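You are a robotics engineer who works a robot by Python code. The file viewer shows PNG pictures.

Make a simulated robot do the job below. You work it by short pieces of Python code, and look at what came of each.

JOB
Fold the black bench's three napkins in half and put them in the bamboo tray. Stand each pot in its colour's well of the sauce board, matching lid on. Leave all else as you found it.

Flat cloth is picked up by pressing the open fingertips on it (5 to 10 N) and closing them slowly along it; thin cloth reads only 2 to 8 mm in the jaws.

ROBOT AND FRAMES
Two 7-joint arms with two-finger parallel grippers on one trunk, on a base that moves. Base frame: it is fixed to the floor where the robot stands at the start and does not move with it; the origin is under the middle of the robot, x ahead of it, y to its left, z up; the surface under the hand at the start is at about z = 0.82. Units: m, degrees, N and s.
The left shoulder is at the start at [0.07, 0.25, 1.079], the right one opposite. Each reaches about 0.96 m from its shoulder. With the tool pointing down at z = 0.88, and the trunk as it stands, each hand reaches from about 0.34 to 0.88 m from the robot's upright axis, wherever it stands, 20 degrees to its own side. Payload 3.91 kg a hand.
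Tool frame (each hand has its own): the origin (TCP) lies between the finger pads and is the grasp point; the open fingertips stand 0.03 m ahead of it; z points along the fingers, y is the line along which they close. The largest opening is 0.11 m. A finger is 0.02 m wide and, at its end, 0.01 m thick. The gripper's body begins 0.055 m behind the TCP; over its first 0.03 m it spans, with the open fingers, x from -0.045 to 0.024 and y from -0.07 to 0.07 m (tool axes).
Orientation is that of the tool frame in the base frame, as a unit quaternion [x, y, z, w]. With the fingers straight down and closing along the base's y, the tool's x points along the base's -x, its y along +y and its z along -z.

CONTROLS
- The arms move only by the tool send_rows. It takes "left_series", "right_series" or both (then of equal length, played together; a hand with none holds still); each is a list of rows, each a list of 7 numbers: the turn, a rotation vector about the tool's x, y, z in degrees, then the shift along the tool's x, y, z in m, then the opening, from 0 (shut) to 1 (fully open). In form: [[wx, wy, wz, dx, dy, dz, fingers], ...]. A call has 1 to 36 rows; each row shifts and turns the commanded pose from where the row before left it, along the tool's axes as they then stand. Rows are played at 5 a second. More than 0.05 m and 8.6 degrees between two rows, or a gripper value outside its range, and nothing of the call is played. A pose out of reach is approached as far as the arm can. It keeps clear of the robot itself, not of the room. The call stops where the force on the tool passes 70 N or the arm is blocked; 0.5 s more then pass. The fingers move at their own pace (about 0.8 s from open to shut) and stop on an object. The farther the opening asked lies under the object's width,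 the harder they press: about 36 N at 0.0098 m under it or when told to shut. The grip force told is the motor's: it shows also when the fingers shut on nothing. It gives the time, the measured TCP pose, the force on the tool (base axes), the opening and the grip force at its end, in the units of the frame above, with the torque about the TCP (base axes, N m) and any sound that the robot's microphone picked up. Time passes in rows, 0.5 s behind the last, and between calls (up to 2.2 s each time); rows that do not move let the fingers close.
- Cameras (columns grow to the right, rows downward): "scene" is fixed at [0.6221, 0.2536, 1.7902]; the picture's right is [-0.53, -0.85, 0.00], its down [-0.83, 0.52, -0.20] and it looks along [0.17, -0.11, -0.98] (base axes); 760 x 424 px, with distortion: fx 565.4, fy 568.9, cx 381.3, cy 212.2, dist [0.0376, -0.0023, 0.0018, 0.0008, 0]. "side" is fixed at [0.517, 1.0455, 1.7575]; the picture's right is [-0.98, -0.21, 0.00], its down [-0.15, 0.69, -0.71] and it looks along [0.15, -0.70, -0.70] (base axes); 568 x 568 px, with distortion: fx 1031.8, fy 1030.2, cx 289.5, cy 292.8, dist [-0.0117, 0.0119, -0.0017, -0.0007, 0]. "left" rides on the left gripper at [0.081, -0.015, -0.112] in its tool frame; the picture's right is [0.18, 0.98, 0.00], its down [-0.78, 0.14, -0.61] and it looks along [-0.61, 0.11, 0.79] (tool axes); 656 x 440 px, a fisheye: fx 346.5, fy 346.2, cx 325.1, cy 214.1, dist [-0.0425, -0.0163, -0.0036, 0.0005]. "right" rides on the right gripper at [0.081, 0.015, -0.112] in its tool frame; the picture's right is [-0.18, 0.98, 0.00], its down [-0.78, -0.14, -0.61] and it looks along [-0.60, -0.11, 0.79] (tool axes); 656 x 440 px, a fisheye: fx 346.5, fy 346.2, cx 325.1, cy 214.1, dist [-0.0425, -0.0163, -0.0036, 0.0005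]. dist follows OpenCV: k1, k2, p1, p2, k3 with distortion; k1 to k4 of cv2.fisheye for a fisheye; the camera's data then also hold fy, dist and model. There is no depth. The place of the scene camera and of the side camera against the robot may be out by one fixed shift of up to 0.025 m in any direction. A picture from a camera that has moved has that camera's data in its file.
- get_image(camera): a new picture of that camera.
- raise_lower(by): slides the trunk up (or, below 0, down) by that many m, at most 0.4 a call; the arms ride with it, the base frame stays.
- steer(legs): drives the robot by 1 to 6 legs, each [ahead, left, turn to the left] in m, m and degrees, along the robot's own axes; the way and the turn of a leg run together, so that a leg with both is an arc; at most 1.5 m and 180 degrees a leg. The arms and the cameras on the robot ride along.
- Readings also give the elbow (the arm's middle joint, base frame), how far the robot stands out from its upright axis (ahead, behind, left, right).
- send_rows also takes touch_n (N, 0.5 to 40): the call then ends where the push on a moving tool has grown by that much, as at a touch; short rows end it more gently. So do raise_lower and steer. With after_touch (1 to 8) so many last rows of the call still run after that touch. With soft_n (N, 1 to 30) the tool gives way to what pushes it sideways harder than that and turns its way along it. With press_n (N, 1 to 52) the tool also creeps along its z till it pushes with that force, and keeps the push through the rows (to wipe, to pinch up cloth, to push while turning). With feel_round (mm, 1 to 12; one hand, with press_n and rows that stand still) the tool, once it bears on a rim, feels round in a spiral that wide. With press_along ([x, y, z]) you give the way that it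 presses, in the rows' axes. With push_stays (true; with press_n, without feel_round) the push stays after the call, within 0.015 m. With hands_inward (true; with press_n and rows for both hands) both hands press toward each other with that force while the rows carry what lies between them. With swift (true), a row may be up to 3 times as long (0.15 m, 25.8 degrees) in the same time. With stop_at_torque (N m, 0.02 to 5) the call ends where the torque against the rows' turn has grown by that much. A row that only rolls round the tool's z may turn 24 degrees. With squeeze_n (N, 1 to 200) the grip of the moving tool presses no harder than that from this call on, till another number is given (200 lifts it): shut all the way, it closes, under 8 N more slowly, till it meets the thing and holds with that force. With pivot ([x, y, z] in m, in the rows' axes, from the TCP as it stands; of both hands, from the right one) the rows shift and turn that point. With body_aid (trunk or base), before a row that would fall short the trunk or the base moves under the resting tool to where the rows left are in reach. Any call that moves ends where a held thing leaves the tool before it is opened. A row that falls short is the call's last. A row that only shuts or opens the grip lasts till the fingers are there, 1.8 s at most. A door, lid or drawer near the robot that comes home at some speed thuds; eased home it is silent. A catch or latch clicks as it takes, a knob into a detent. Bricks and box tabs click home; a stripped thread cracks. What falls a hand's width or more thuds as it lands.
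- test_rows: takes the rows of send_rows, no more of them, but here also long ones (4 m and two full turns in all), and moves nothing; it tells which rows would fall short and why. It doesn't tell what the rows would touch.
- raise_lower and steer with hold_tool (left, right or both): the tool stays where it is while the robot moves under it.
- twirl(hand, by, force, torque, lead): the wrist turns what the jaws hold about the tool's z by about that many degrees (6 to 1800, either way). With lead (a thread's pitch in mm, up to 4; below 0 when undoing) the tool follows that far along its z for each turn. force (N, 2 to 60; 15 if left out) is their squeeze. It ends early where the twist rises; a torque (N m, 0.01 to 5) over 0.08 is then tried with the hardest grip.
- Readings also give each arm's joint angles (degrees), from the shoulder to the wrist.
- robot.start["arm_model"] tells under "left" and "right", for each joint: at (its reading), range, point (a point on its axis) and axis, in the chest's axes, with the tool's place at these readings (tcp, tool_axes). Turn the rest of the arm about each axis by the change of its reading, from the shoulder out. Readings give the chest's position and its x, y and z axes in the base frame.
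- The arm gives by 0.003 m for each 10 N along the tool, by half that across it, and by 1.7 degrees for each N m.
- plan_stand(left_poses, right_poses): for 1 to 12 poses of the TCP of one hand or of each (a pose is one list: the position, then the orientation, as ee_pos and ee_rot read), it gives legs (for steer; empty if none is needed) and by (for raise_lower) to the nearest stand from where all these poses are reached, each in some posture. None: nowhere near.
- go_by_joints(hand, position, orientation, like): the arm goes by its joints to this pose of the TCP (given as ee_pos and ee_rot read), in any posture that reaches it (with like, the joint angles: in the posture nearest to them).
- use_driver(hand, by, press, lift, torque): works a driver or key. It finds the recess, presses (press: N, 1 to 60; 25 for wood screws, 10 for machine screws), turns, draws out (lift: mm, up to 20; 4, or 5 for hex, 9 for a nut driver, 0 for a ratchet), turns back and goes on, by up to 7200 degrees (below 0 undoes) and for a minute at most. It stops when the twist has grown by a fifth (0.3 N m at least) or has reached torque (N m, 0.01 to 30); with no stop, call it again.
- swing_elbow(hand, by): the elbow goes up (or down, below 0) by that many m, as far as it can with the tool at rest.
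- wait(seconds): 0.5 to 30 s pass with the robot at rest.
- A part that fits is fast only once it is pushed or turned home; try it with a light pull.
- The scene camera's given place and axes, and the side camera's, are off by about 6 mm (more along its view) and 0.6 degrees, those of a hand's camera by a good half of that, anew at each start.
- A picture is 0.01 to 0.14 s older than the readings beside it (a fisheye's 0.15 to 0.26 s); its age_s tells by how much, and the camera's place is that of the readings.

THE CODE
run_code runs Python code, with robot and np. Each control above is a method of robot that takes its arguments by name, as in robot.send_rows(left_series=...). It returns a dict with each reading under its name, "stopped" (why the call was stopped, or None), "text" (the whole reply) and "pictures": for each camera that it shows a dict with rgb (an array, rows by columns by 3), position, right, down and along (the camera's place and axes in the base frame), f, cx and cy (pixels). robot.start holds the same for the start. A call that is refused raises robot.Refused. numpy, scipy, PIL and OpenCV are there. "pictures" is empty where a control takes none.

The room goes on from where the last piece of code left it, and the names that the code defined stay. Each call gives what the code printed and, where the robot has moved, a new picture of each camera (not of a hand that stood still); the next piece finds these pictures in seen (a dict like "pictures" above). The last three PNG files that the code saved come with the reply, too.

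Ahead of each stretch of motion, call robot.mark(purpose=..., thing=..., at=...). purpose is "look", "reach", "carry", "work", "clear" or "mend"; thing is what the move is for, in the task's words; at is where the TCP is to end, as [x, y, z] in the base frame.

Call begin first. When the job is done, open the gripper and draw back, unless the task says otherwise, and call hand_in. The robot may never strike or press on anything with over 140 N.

Request:
begin()

```text
The code runs in /workdir/runs/start0.
time_s: 0.0
left_ee_pos: [0.4911, 0.4943, 0.9635]
left_ee_rot: [-0.003, 1.0, -0.002, -0.003]
left_contact_force: [0.0, 0.0, 0.0]
left_moment: [0.0, 0.0, 0.0]
left_opening: 0.11
left_grasp_force: 0.1
left_joint angles: [108.8, 80.4, -99.4, 107.2, 95.9, -98.1, 27.3]
left_elbow: [0.153, 0.6412, 1.104]
right_ee_pos: [0.6515, -0.0169, 1.0471]
right_ee_rot: [0.001, 1.0, -0.003, 0.003]
right_contact_force: [0.0, 0.0, 0.0]
right_moment: [0.0, 0.0, 0.0]
right_opening: 0.11
right_grasp_force: 0.1
right_joint angles: [105.7, 13.9, -90.1, 73.5, -76.9, 97.7, -119.5]
right_elbow: [0.4481, -0.327, 1.185]
trunk travel left (down, up): [-0.514, 0.426]
robot x, y, heading: [0.0001, -0.0031, 0.0]
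stands out: [0.71, 0.29, 0.71, 0.4]
chest position: [0.004, 0.0018, 1.0785]
chest axes: [[1.0, 0.0, -0.0038], [0.0, 1.0, -0.0017], [0.0038, 0.0017, 1.0]]
at 0 s; pictures: scene, right, left, side
```

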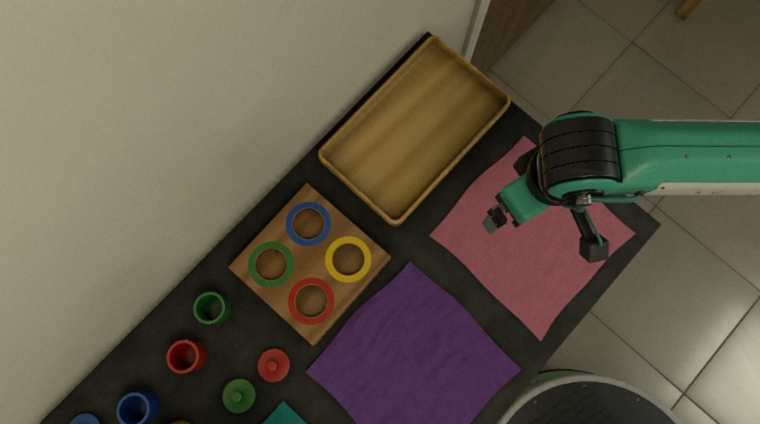

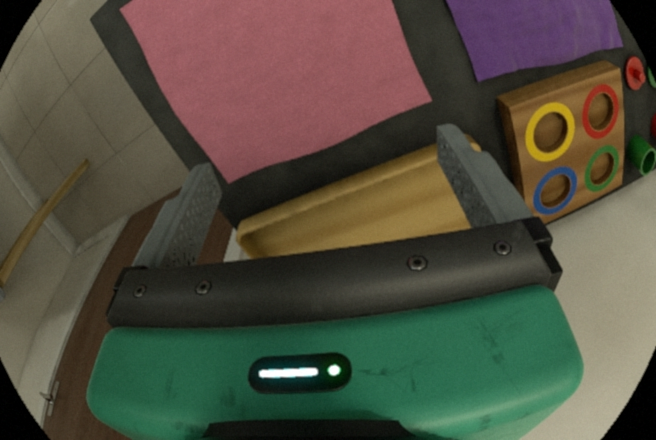

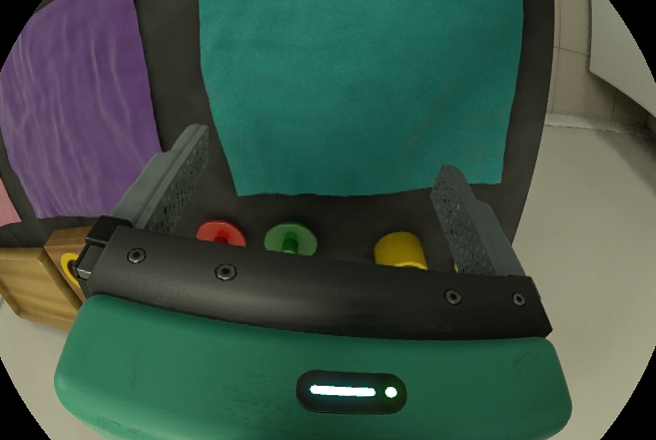

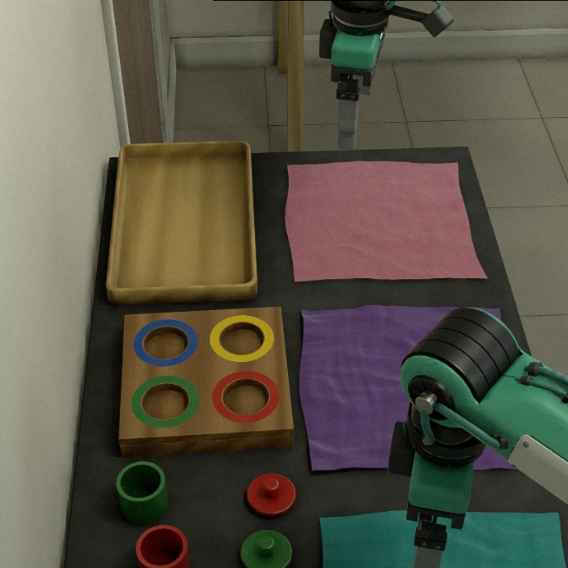

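```python
import pprint, os
s=robot.start
print(s.keys())
for k,v in s.items():
    if k not in('pictures',): print(k, v)
for c,p in s['pictures'].items():
    print(c,{k:(v if k!='rgb' else v.shape) for k,v in p.items()})
print(os.getcwd(), os.listdir('.'))
print([m for m in dir(robot) if not m.startswith('_')])
```

```text
dict_keys(['stopped', 'text', 'time_s', 'left_ee_pos', 'left_ee_rot', 'left_contact_force', 'left_moment', 'left_opening', 'left_grasp_force', 'left_joint angles', 'left_elbow', 'right_ee_pos', 'right_ee_rot', 'right_contact_force', 'right_moment', 'right_opening', 'right_grasp_force', 'right_joint angles', 'right_elbow', 'trunk travel left (down, up)', 'robot x, y, heading', 'stands out', 'chest position', 'chest axes', 'pictures', 'arm_model'])
stopped None
text time_s: 0.0
left_ee_pos: [0.4911, 0.4943, 0.9635]
left_ee_rot: [-0.003, 1.0, -0.002, -0.003]
left_contact_force: [0.0, 0.0, 0.0]
left_moment: [0.0, 0.0, 0.0]
left_opening: 0.11
left_grasp_force: 0.1
left_joint angles: [108.8, 80.4, -99.4, 107.2, 95.9, -98.1, 27.3]
left_elbow: [0.153, 0.6412, 1.104]
right_ee_pos: [0.6515, -0.0169, 1.0471]
right_ee_rot: [0.001, 1.0, -0.003, 0.003]
right_contact_force: [0.0, 0.0, 0.0]
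right_moment: [0.0, 0.0, 0.0]
right_opening: 0.11
right_grasp_force: 0.1
right_joint angles: [105.7, 13.9, -90.1, 73.5, -76.9, 97.7, -119.5]
right_elbow: [0.4481, -0.327, 1.185]
trunk travel left (down, up): [-0.514, 0.426]
robot x, y, heading: [0.0001, -0.0031, 0.0]
stands out: [0.71, 0.29, 0.71, 0.4]
chest position: [0.004, 0.0018, 1.0785]
chest axes: [[1.0, 0.0, -0.0038], [0.0, 1.0, -0.0017], [0.0038, 0.0017, 1.0]]
time_s 0.0
left_ee_pos [0.4911, 0.4943, 0.9635]
left_ee_rot [-0.003, 1.0, -0.002, -0.003]
left_contact_force [0.0, 0.0, 0.0]
left_moment [0.0, 0.0, 0.0]
left_opening 0.11
left_grasp_force 0.1
left_joint angles [108.8, 80.4, -99.4, 107.2, 95.9, -98.1, 27.3]
left_elbow [0.153, 0.6412, 1.104]
right_ee_pos [0.6515, -0.0169, 1.0471]
right_ee_rot [0.001, 1.0, -0.003, 0.003]
right_contact_force [0.0, 0.0, 0.0]
right_moment [0.0, 0.0, 0.0]
right_opening 0.11
right_grasp_force 0.1
right_joint angles [105.7, 13.9, -90.1, 73.5, -76.9, 97.7, -119.5]
right_elbow [0.4481, -0.327, 1.185]
trunk travel left (down, up) [-0.514, 0.426]
robot x, y, heading [0.0001, -0.0031, 0.0]
stands out [0.71, 0.29, 0.71, 0.4]
chest position [0.004, 0.0018, 1.0785]
chest axes [[1.0, 0.0, -0.0038], [0.0, 1.0, -0.0017], [0.0038, 0.0017, 1.0]]
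arm_model {'left': {'at': [108.84, 80.36, -99.35, 107.18, 95.9, -98.05, 27.26], 'range': [[-66.0, 170.0], [-23.0, 147.0], [-147.0, 147.0], [2.0, 144.0], [-164.0, 164.0], [-115.0, 115.0], [-172.0, 172.0]], 'point': [[0.0659, 0.1726, 0.0009], [0.0659, 0.2482, 0.001], [0.0849, 0.3665, 0.0078], [0.1487, 0.6392, 0.0268], [0.2619, 0.6038, 0.0454], [0.4839, 0.4908, 0.0806], [0.4839, 0.4908, 0.0256]], 'axis': [[0.0, -1.0, -0.0017], [-0.3265, -0.0016, 0.9452], [-0.1582, -0.9858, -0.0563], [0.1707, 0.0289, -0.9849], [-0.8824, 0.4493, -0.1398], [-0.4537, -0.8912, -0.0003], [0.0001, -0.0004, 1.0]], 'slides': [False, False, False, False, False, False, False], 'tcp': [0.4839, 0.4909, -0.1094], 'tool_axes': [[-1.0, -0.0049, 0.0001], [-0.0049, 1.0, 0.0004], [-0.0001, 0.0004, -1.0]]}, 'right': {'at': [105.69, 13.91, -90.12, 73.45, -76.87, 97.72, -119.49], 'range': [[-66.0, 170.0], [-23.0, 147.0], [-147.0, 147.0], [2.0, 144.0], [-164.0, 164.0], [-115.0, 115.0], [-172.0, 172.0]], 'point': [[0.0659, -0.1762, 0.0003], [0.0659, -0.2518, 0.0002], [0.178, -0.2807, 0.032], [0.444, -0.3288, 0.1077], [0.5183, -0.2369, 0.1288], [0.6411, -0.0201, 0.1637], [0.6418, -0.0202, 0.1087]], 'axis': [[0.0, -1.0, -0.0017], [0.2741, 0.0016, -0.9617], [0.9335, -0.2409, 0.2656], [-0.2736, 0.0004, 0.9618], [0.4881, 0.8617, 0.1385], [-0.8693, 0.4942, -0.0114], [0.012, -0.0019, -0.9999]], 'slides': [False, False, False, False, False, False, False], 'tcp': [0.6434, -0.0205, -0.0263], 'tool_axes': [[-0.9999, 0.0022, -0.012], [0.0023, 1.0, -0.0019], [0.012, -0.0019, -0.9999]]}}
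scene {'position': array([0.6221, 0.2536, 1.7902]), 'right': array([-0.5304, -0.8478,  0.    ]), 'down': array([-0.8303,  0.5195, -0.202 ]), 'along': array([ 0.1713, -0.1072, -0.9794]), 'f': 565.4, 'cx': 381.3, 'cy': 212.2, 'fy': 568.9, 'dist': array([ 0.0376, -0.0023,  0.0018,  0.0008,  0.    ]), 'model': 'radial', 'age_s': 0.046, 'rgb': (424, 760, 3)}
right {'position': array([ 5.7000e-01, -1.0000e-03,  1.1586e+00]), 'right': array([ 0.179 ,  0.9839, -0.0044]), 'down': array([ 0.7726, -0.1377,  0.6198]), 'along': array([ 0.6092, -0.1143, -0.7848]), 'f': 346.5, 'cx': 325.1, 'cy': 214.1, 'fy': 346.2, 'dist': array([-0.0425, -0.0163, -0.0036,  0.0005]), 'model': 'fisheye', 'age_s': 0.223, 'rgb': (440, 656, 3)}
left {'position': array([0.4109, 0.4793, 1.0753]), 'right': array([-0.1844,  0.9828, -0.0017]), 'down': array([0.7792, 0.1473, 0.6092]), 'along': array([ 0.5991,  0.1109, -0.7929]), 'f': 346.5, 'cx': 325.1, 'cy': 214.1, 'fy': 346.2, 'dist': array([-0.0425, -0.0163, -0.0036,  0.0005]), 'model': 'fisheye', 'age_s': 0.208, 'rgb': (440, 656, 3)}
side {'position': array([0.517 , 1.0455, 1.7575]), 'right': array([-0.9776, -0.2107,  0.    ]), 'down': array([-0.1477,  0.6852, -0.7132]), 'along': array([ 0.1503, -0.6972, -0.7009]), 'f': 1031.8, 'cx': 289.5, 'cy': 292.8, 'fy': 1030.2, 'dist': array([-0.0117,  0.0119, -0.0017, -0.0007,  0.    ]), 'model': 'radial', 'age_s': 0.102, 'rgb': (568, 568, 3)}
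/workdir/runs/start0 ['now.json', '.link', '.new', '.mark', '.shown', 'printed.txt', 'pics']
['Refused', 'start']
at 0 s; pictures: none, as the robot has not moved
```

```python
import cv2
from PIL import Image
from scipy.spatial.transform import Rotation as Rot
def Kof(p): return np.array([[p['f'],0,p['cx']],[0,p['fy'],p['cy']],[0,0,1.]])
def Rof(p): return np.array([p['right'],p['down'],p['along']]).T
def rays(p,uv):
    uv=np.array(uv,float).reshape(-1,1,2)
    if p['model']=='fisheye': n=cv2.fisheye.undistortPoints(uv,Kof(p),np.array(p['dist'],float))
    else: n=cv2.undistortPoints(uv,Kof(p),np.array(p['dist'],float))
    n=n.reshape(-1,2); d=np.c_[n,np.ones(len(n))]@Rof(p).T
    return d/np.linalg.norm(d,axis=1,keepdims=True)
def onz(p,uv,z):
    d=rays(p,uv); t=(z-p['position'][2])/d[:,2]
    return p['position']+d*t[:,None]
def proj(p,X):
    X=np.array(X,float).reshape(-1,3); c=(X-p['position'])@Rof(p)
    if p['model']=='fisheye': uv,_=cv2.fisheye.projectPoints(c.reshape(-1,1,3),np.zeros(3),np.zeros(3),Kof(p),np.array(p['dist'],float))
    else: uv,_=cv2.projectPoints(c.reshape(-1,1,3),np.zeros(3),np.zeros(3),Kof(p),np.array(p['dist'],float))
    return uv.reshape(-1,2)
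def tri(obs):
    A=np.zeros((3,3));b=np.zeros(3)
    for p,uv in obs:
        d=rays(p,uv)[0];M=np.eye(3)-np.outer(d,d);A+=M;b+=M@p['position']
    X=np.linalg.solve(A,b)
    return X,[np.linalg.norm(np.cross(X-p['position'],rays(p,uv)[0])) for p,uv in obs]
def crop(p,box,k,name,gam=1):
    im=p['rgb'] if isinstance(p,dict) else p
    x0,y0,x1,y1=box
    c=im[y0:y1,x0:x1]
    if gam!=1: c=(255*(c/255.)**gam).astype(np.uint8)
    c=cv2.resize(c,None,fx=k,fy=k,interpolation=cv2.INTER_CUBIC)
    Image.fromarray(c).save(name)
def ortho(p,z,xr,yr,res=0.001,gam=0.75,grid=0.05):
    # picture: up = +x, left=+y
    xs=np.arange(xr[1],xr[0],-res); ys=np.arange(yr[1],yr[0],-res)
    Y,X=np.meshgrid(ys,xs)
    P=np.c_[X.ravel(),Y.ravel(),np.full(X.size,z)]
    uv=proj(p,P).astype(np.float32)
    bad=((P-p['position'])@p['along'])<0.02
    uv[bad]=-10
    im=cv2.remap(p['rgb'],uv[:,0].reshape(X.shape),uv[:,1].reshape(X.shape),cv2.INTER_CUBIC)
    im=(255*(im/255.)**gam).astype(np.uint8)
    if grid:
        ov=im.copy()
        for x in np.arange(np.ceil(xr[0]/grid)*grid,xr[1],grid):
            r=int(round((xr[1]-x)/res)); cv2.line(ov,(0,r),(im.shape[1],r),(255,255,255),1); cv2.putText(im,'%.2f'%x,(2,r-2),0,0.4,(255,255,0),1);cv2.putText(ov,'%.2f'%x,(2,r-2),0,0.4,(255,255,0),1)
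        for y in np.arange(np.ceil(yr[0]/grid)*grid,yr[1],grid):
            c=int(round((yr[1]-y)/res)); cv2.line(ov,(c,0),(c,im.shape[0]),(255,255,255),1); cv2.putText(im,'%.2f'%y,(c+2,12),0,0.4,(255,255,0),1);cv2.putText(ov,'%.2f'%y,(c+2,12),0,0.4,(255,255,0),1)
        im=cv2.addWeighted(im,0.75,ov,0.25,0)
    return im
def save(im,name): Image.fromarray(im).save(name)
P0=robot.start['pictures']
save(ortho(P0['scene'],0.82,(0.3,1.1),(-0.35,0.85)),'a.png')
save(ortho(P0['side'],0.82,(0.3,1.1),(-0.35,0.85)),'b.png')
save(ortho(P0['left'],0.82,(0.3,1.1),(-0.35,0.85)),'c.png')
```

```text
at 0 s; pictures: a.png, b.png, c.png
```

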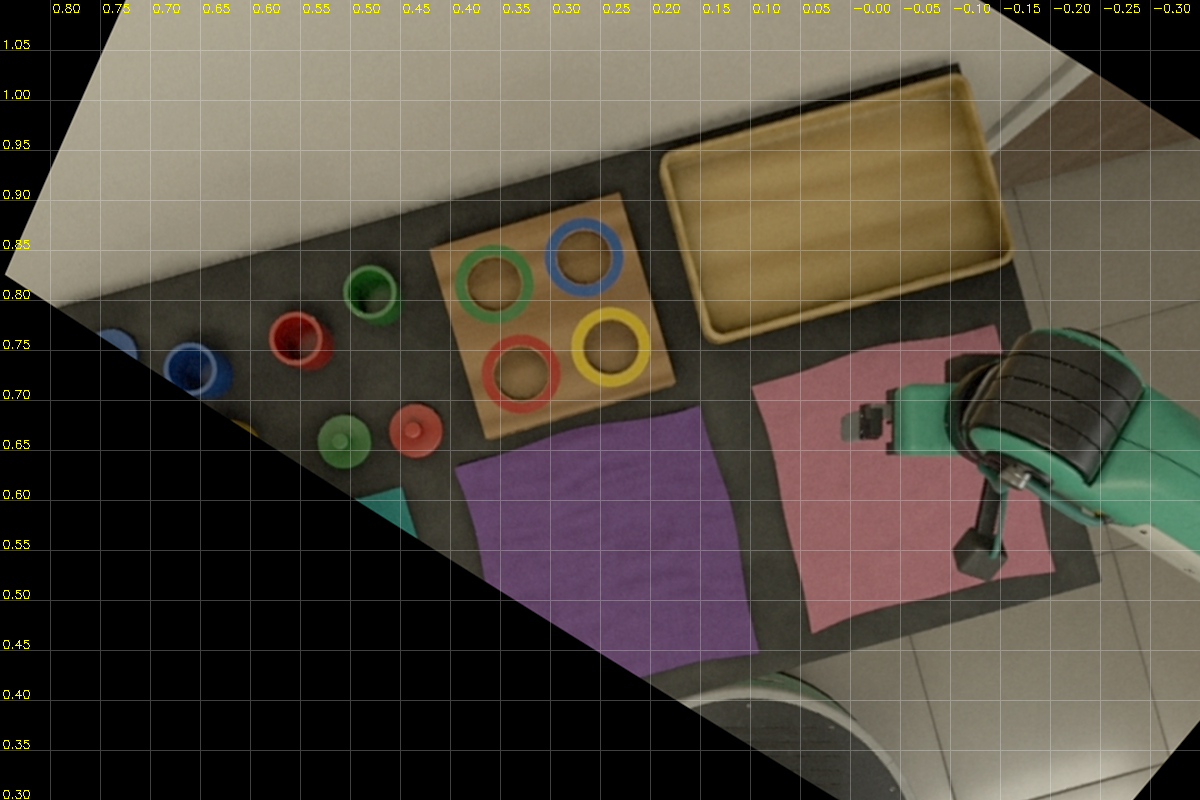

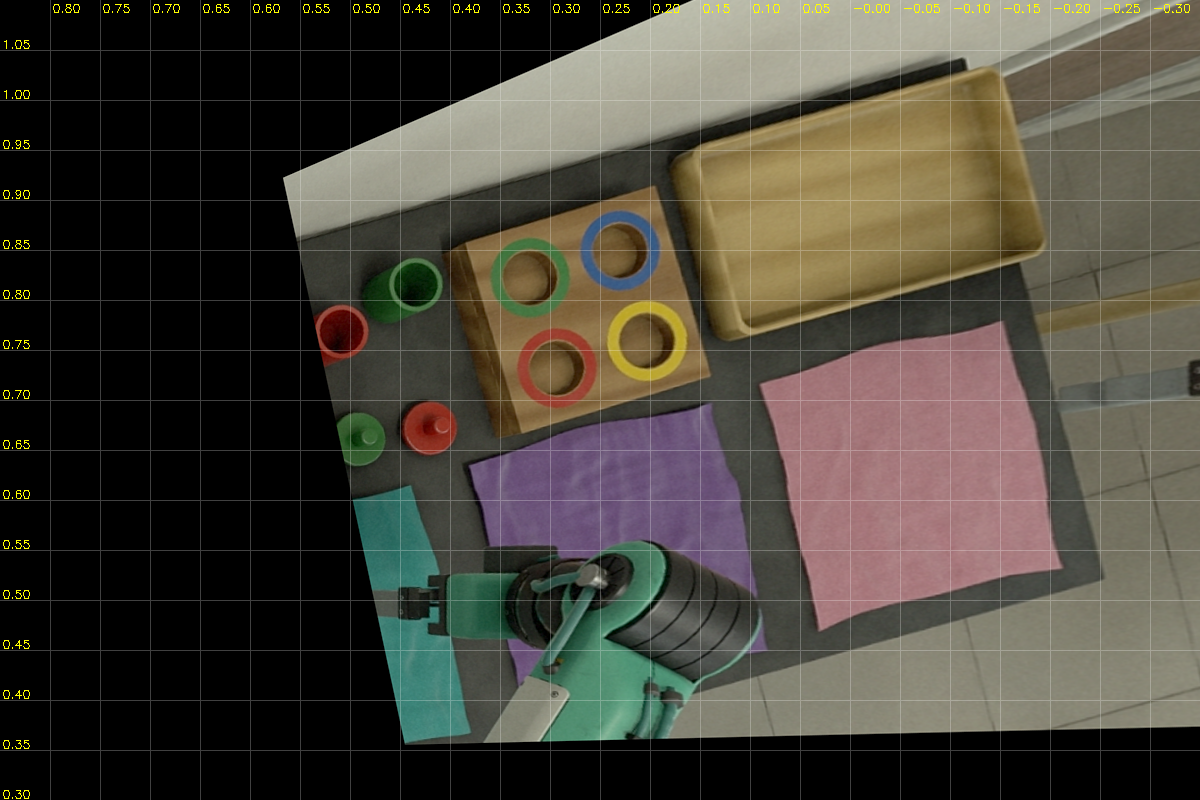

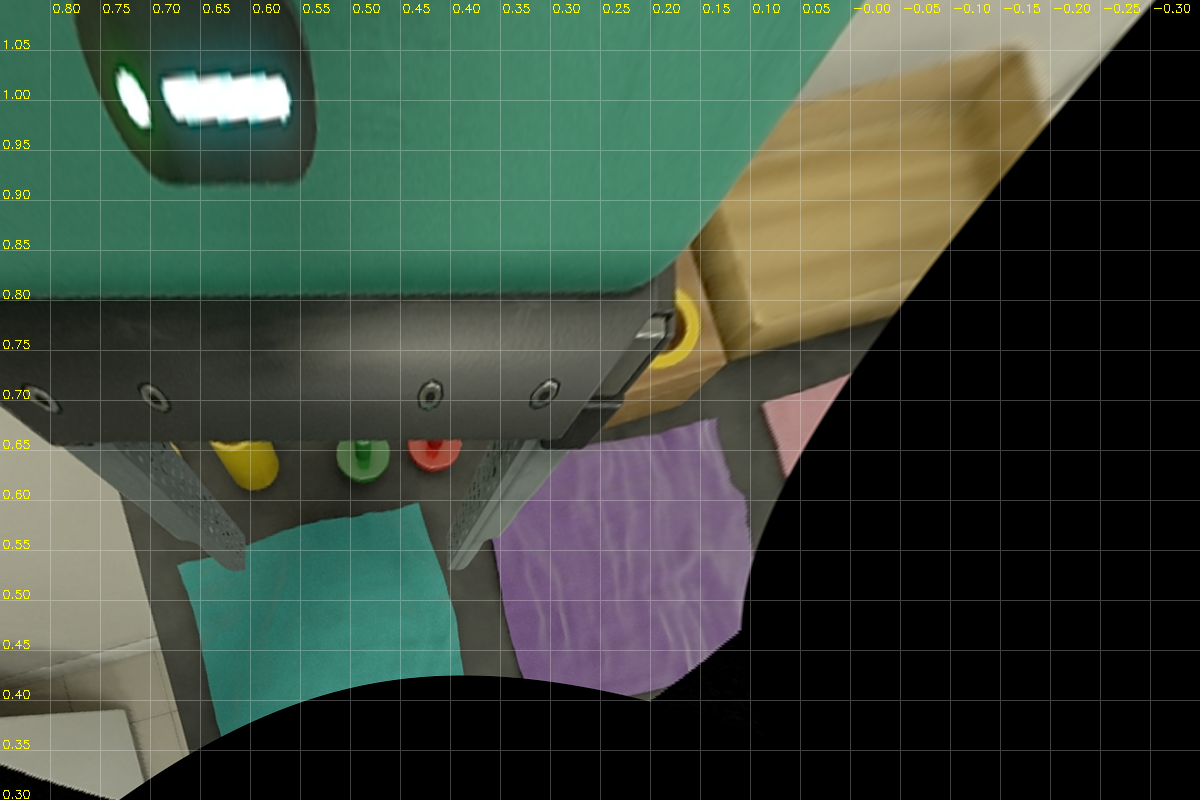

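```python
save(ortho(P0['right'],0.82,(0.3,1.1),(-0.35,0.85)),'a.png')
crop(P0['scene'],(50,170,410,424),4,'b.png',0.75)
crop(P0['side'],(90,290,330,568),4,'c.png',0.75)
```

```text
at 0 s; pictures: a.png, b.png, c.png
```

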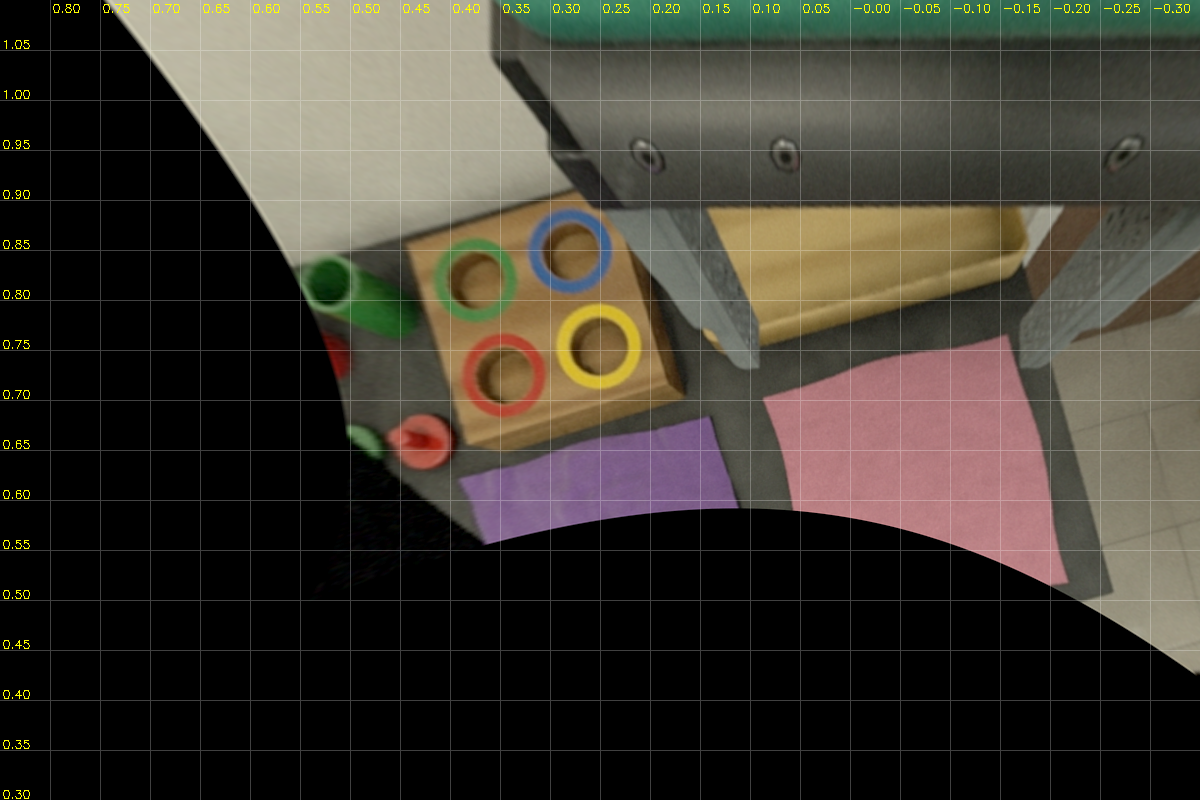

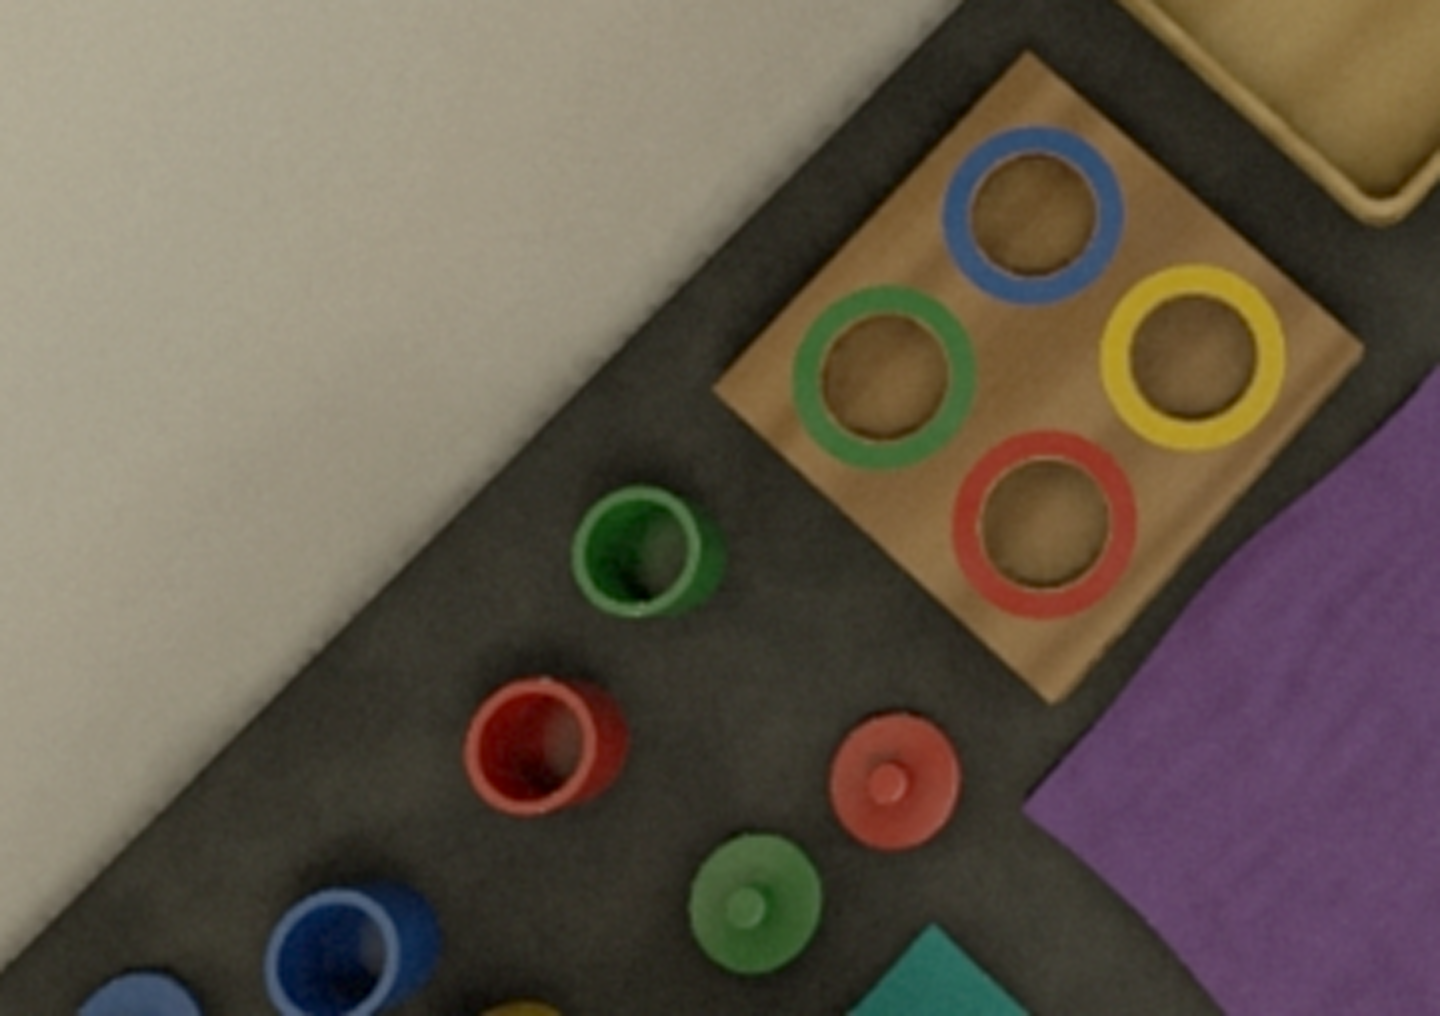

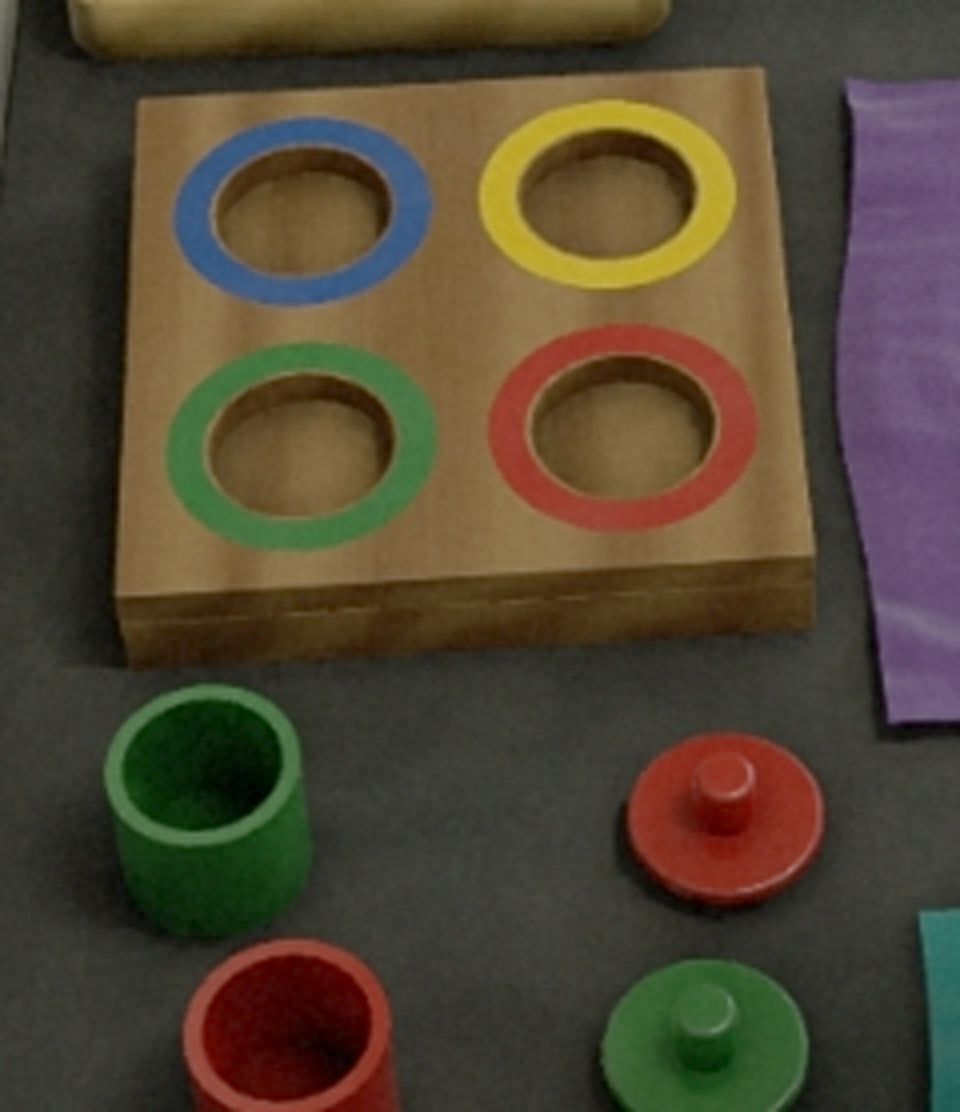

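```python
crop(P0['scene'],(290,10,690,424),3,'a.png',0.75)
crop(P0['side'],(80,120,568,568),2.5,'b.png',0.75)
crop(P0['right'],(0,0,656,300),2.4,'c.png',0.75)
print(onz(P0['scene'],[(683,16)],0.0), onz(P0['right'],[(88,162)],0.0), onz(P0['side'],[(283,72)],0.0))
```

```text
[[ 0.96679516 -1.18184384  0.        ]] [[ 0.97048756 -1.20261492  0.        ]] [[ 1.11999581 -1.65632819  0.        ]]
at 0 s; pictures: a.png, b.png, c.png
```

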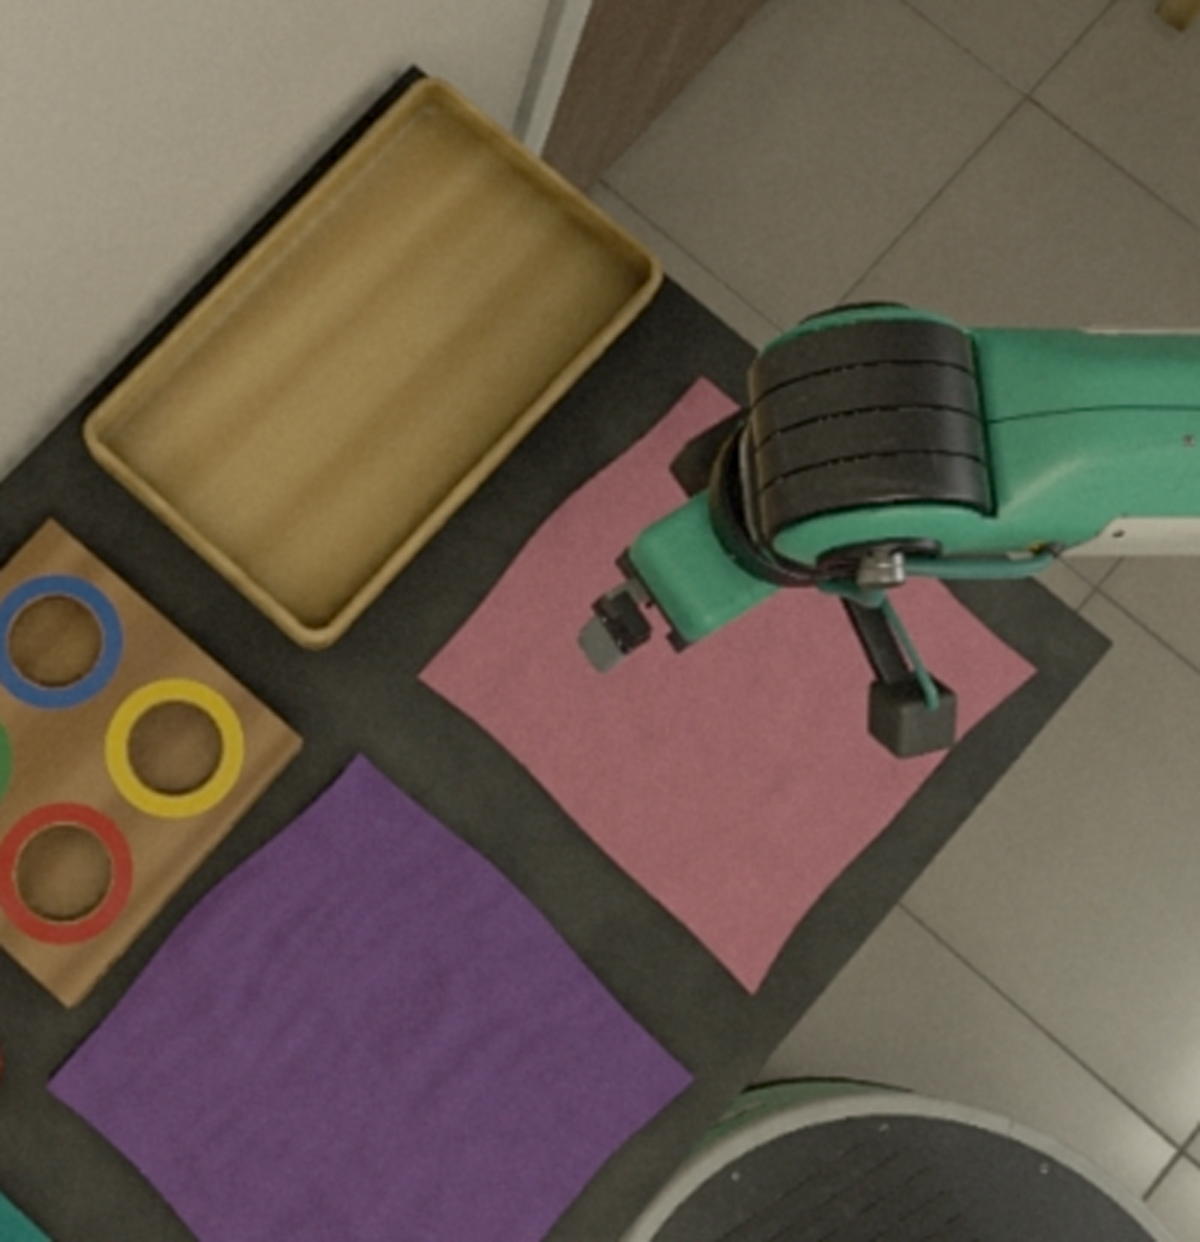

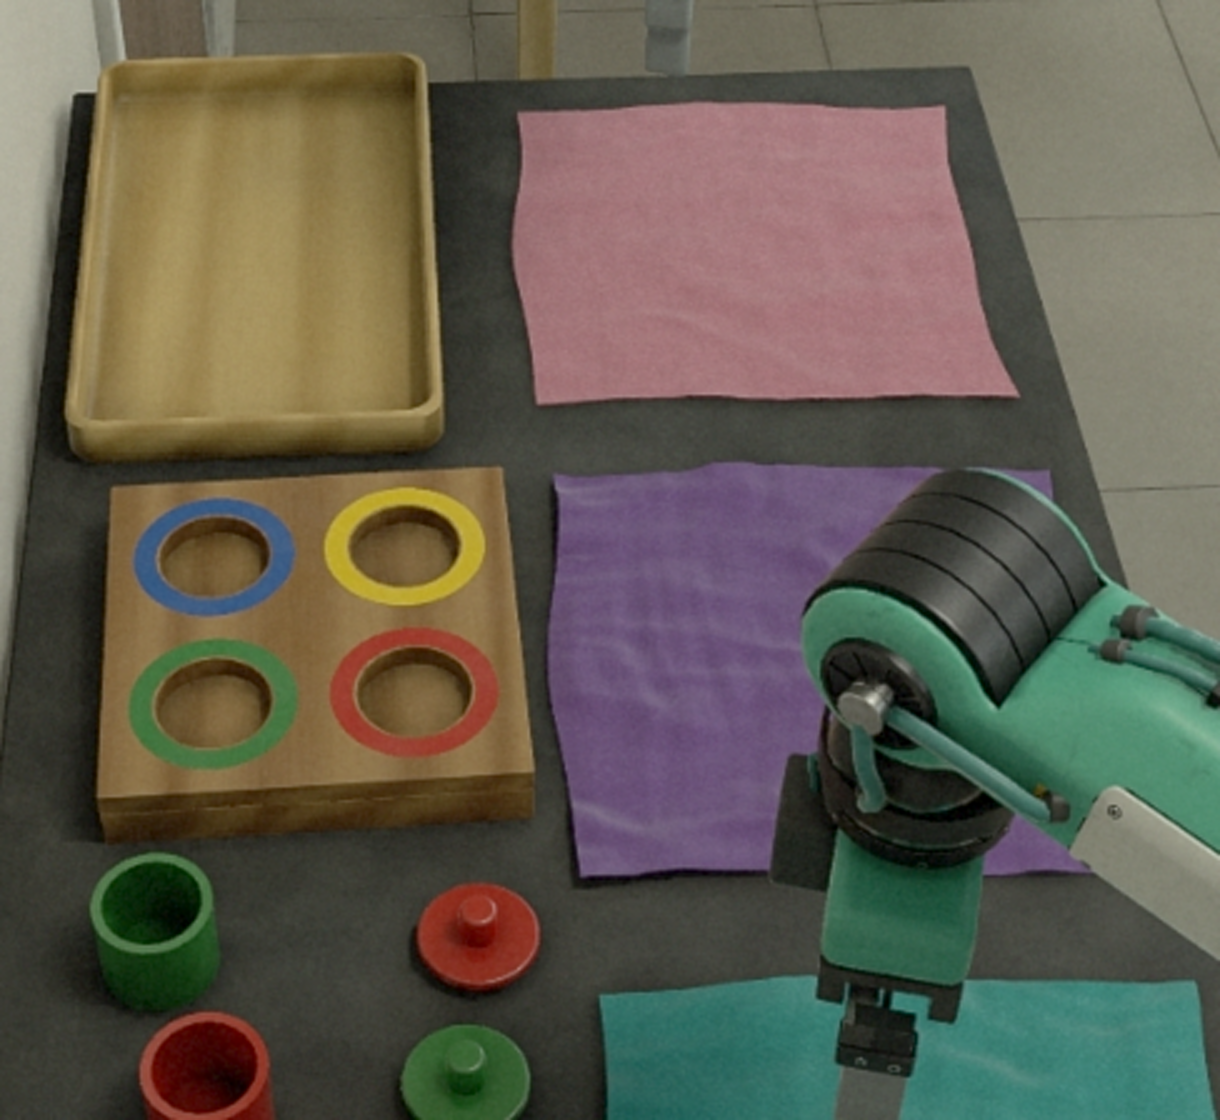

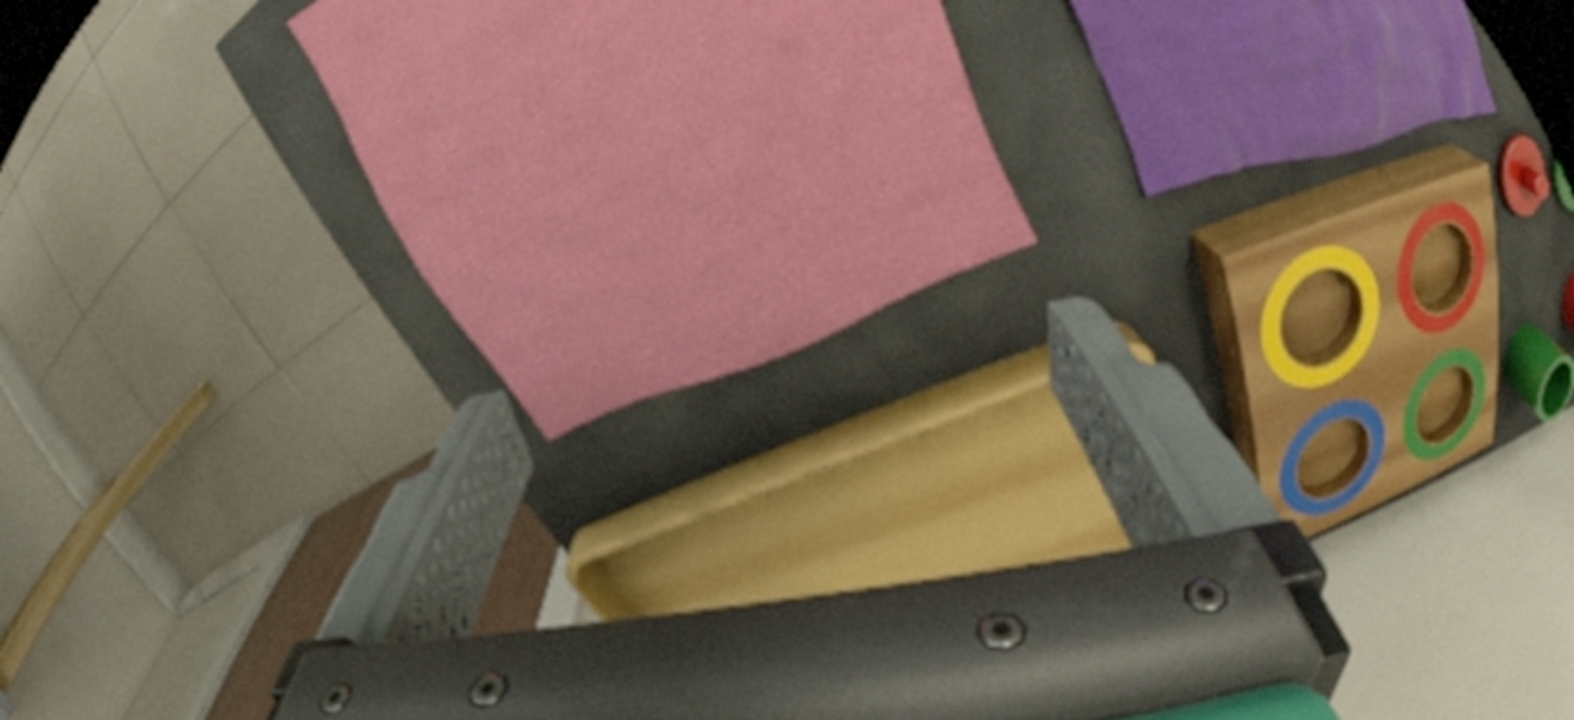

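```python
crop(P0['left'],(0,0,656,340),2.4,'a.png',0.75)
crop(P0['left'],(160,110,540,290),4,'b.png',0.75)
```

```text
at 0 s; pictures: a.png, b.png
```

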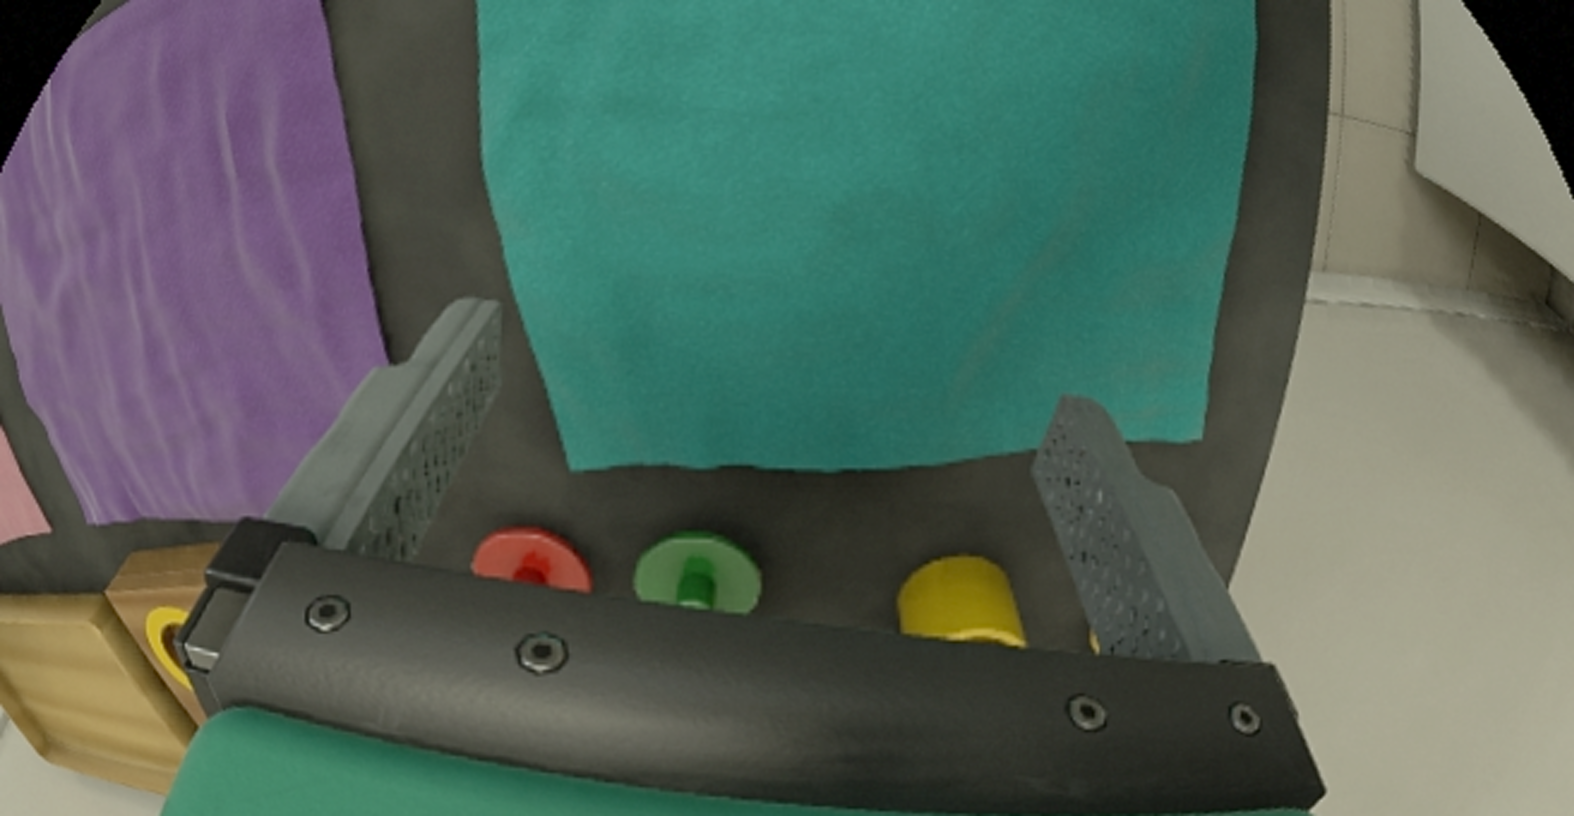

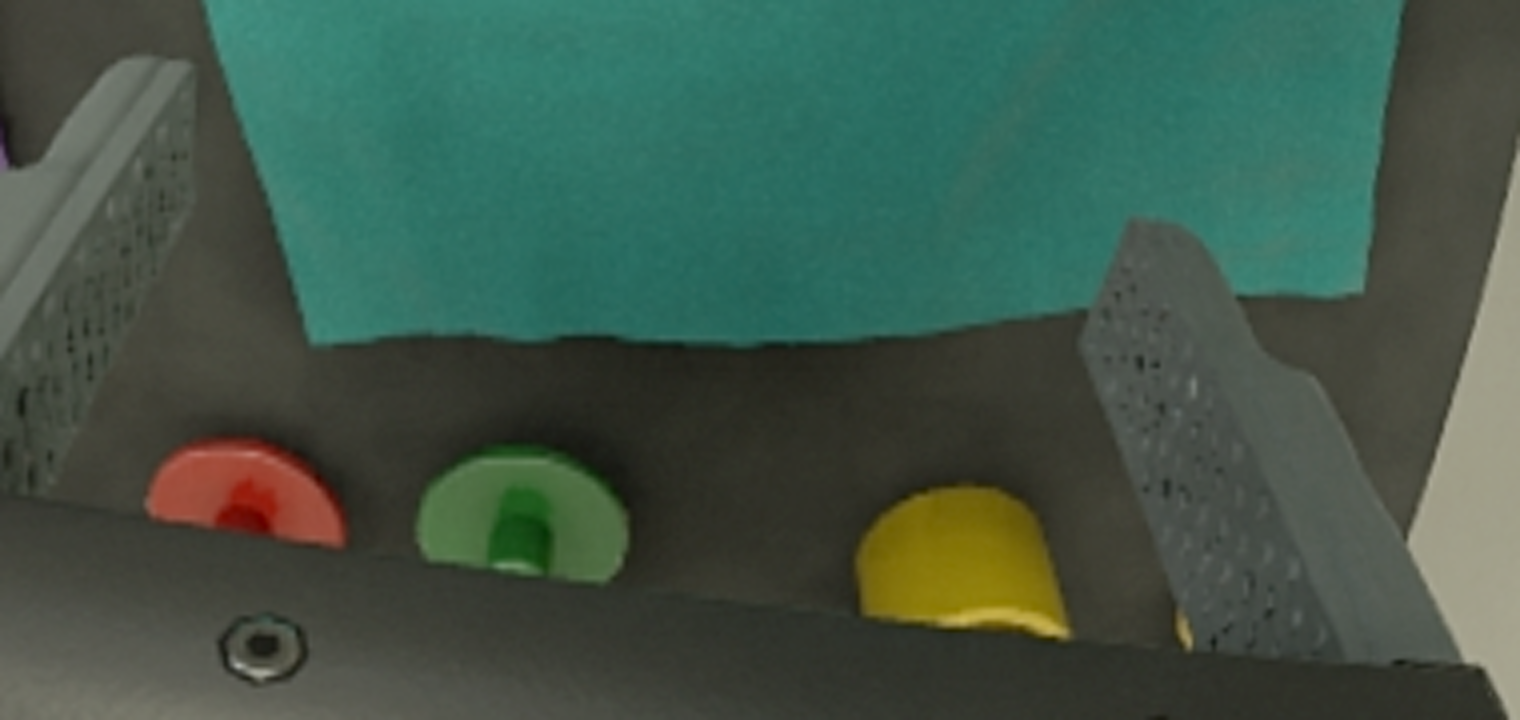

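```python
from scipy.optimize import least_squares
def cv(x0,y0,k,d): return {n:(x0+(u+.5)/k-.5,y0+(v+.5)/k-.5) for n,(u,v) in d.items()}
OB={'scene':{**cv(290,10,3,dict(pFL=(417,678),pFR=(702,376),pNR=(1038,670),pNL=(753,996),uFR=(360,753),uFL=(46,1086),uNR=(695,1079),bNR=(1113,642),bFR=(414,65))),
 **cv(50,170,4,dict(dFL=(712,388),dFR=(1028,50),dNR=(1365,350),dNL=(1055,705),wB=(1034,215),wG=(885,377),wY=(1193,357),wR=(1044,524),tFR=(934,923),potG=(637,551),potR=(531,746),kR=(887,784),kG=(744,908)))},
 'side':{**cv(80,120,2.5,dict(pFL=(537,405),pFR=(517,113),pNR=(945,106),pNL=(1020,397),uFR=(553,475),uFL=(580,877),uNR=(1050,471),tFR=(600,995),bNR=(970,67),bFR=(74,94))),
 **cv(90,290,4,dict(dFR=(138,100),dNR=(764,67),dNL=(815,553),dFL=(116,597),eNL=(813,627),wB=(303,211),wY=(608,194),wG=(302,445),wR=(623,427),potG=(203,764),potR=(287,1028),kR=(724,775),kG=(706,1007)))},
 'right':cv(0,0,2.4,dict(pFL=(1037,241),pFR=(549,441),pNR=(287,22),uFR=(1146,197),uFL=(1496,111),bNR=(216,46),dNR=(1222,260),dNL=(1487,165),dFL=(1493,443),eNR=(1194,234),eNL=(1451,145),wY=(1320,316),wR=(1441,267),wB=(1333,457),wG=(1444,403),potG=(1554,392))),
 'left':cv(0,0,2.4,dict(tFR=(571,471),uFR=(89,524),pFL=(52,533),dNR=(106,594),eNR=(131,553)))}
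names=sorted({n for c in OB for n in OB[c]})
def adj(p,d):
    q=dict(p); R=Rot.from_rotvec(d[3:6]).as_matrix()
    q['position']=p['position']+d[:3]
    for k in('right','down','along'): q[k]=R@p[k]
    return q
cams=list(OB)
X0=np.array([tri([(P0[c],OB[c][n]) for c in cams if n in OB[c]])[0] for n in names])
def res(v):
    D=v[:24].reshape(4,6); sh=v[24:27]; zt=v[27]; X=v[28:].reshape(-1,3); r=[]
    for i,c in enumerate(cams):
        q=adj(P0[c],D[i]); ns=list(OB[c])
        r+=list(((proj(q,X[[names.index(n) for n in ns]])-np.array([OB[c][n] for n in ns]))/0.6).ravel())
        if c in('scene','side'): r+=list((D[i,:3]-sh)/0.005)+list(D[i,3:]/np.radians(0.45))
        else: r+=list(D[i,:3]/0.003)+list(D[i,3:]/np.radians(0.35))
    r+=list(sh/0.015)
    for n in names:
        z=X[names.index(n),2]
        if n[0] in 'be': r.append((z-zt)/0.0007)
        elif n[0] in 'put' and n[1] in 'FN': r.append((z-zt-0.002)/0.0015)
    zs=[X[names.index(n),2] for n in names if n[0] in 'dw']
    r+=list((np.array(zs)-np.mean(zs))/0.0005)
    r.append((zt-0.82)/0.005)
    return np.array(r)
sol=least_squares(res,np.r_[np.zeros(27),0.82,X0.ravel()],loss='soft_l1')
v=sol.x; DC=dict(zip(cams,v[:24].reshape(4,6))); XP=dict(zip(names,v[28:].reshape(-1,3)))
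np.set_printoptions(precision=4,suppress=True,linewidth=150)
print(sol.cost,v[24:28])
for c in cams: print(c,DC[c][:3],np.degrees(DC[c][3:]))
e=XP['bFR']-XP['bNR']; print(np.degrees(np.arctan2(e[1],e[0])))
for n in names: print(n,XP[n])
```

```text
20.80895076222724 [-0.0092 -0.0062 -0.0099  0.8193]
scene [-0.011  -0.0066 -0.0076] [-0.3902  0.0191  0.1629]
side [-0.0084 -0.0065 -0.0136] [-0.4035  0.2572  0.0011]
right [-0.0006 -0.0007 -0.0008] [ 0.0981 -0.0768  0.0769]
left [0.0009 0.0009 0.0015] [ 0.0501 -0.2191 -0.0005]
15.619550138235455
bFR [ 1.0255 -0.1179  0.8192]
bNR [ 0.5088 -0.2623  0.8191]
dFL [0.8299 0.4019 0.8512]
dFR [0.8852 0.2198 0.851 ]
dNL [0.6481 0.3463 0.8512]
dNR [0.7032 0.1657 0.8513]
eNL [0.6484 0.3467 0.8189]
eNR [0.7031 0.1665 0.8194]
kG [0.6458 0.4888 0.8455]
kR [0.657  0.4187 0.8447]
pFL [0.7014 0.0875 0.8212]
pFR [ 0.7648 -0.1548  0.8212]
pNL [0.4565 0.0267 0.8211]
pNR [ 0.5189 -0.2158  0.8215]
potG [0.7868 0.4558 0.8614]
potR [0.7422 0.5262 0.8612]
tFR [0.6011 0.4334 0.8206]
uFL [0.6203 0.3807 0.827 ]
uFR [0.6825 0.1392 0.8239]
uNR [0.4375 0.0789 0.8213]
wB [0.8224 0.2535 0.851 ]
wG [0.7963 0.3394 0.8509]
wR [0.7102 0.3135 0.8508]
wY [0.7362 0.227  0.8509]
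at 0 s; pictures: none, as the robot has not moved
```

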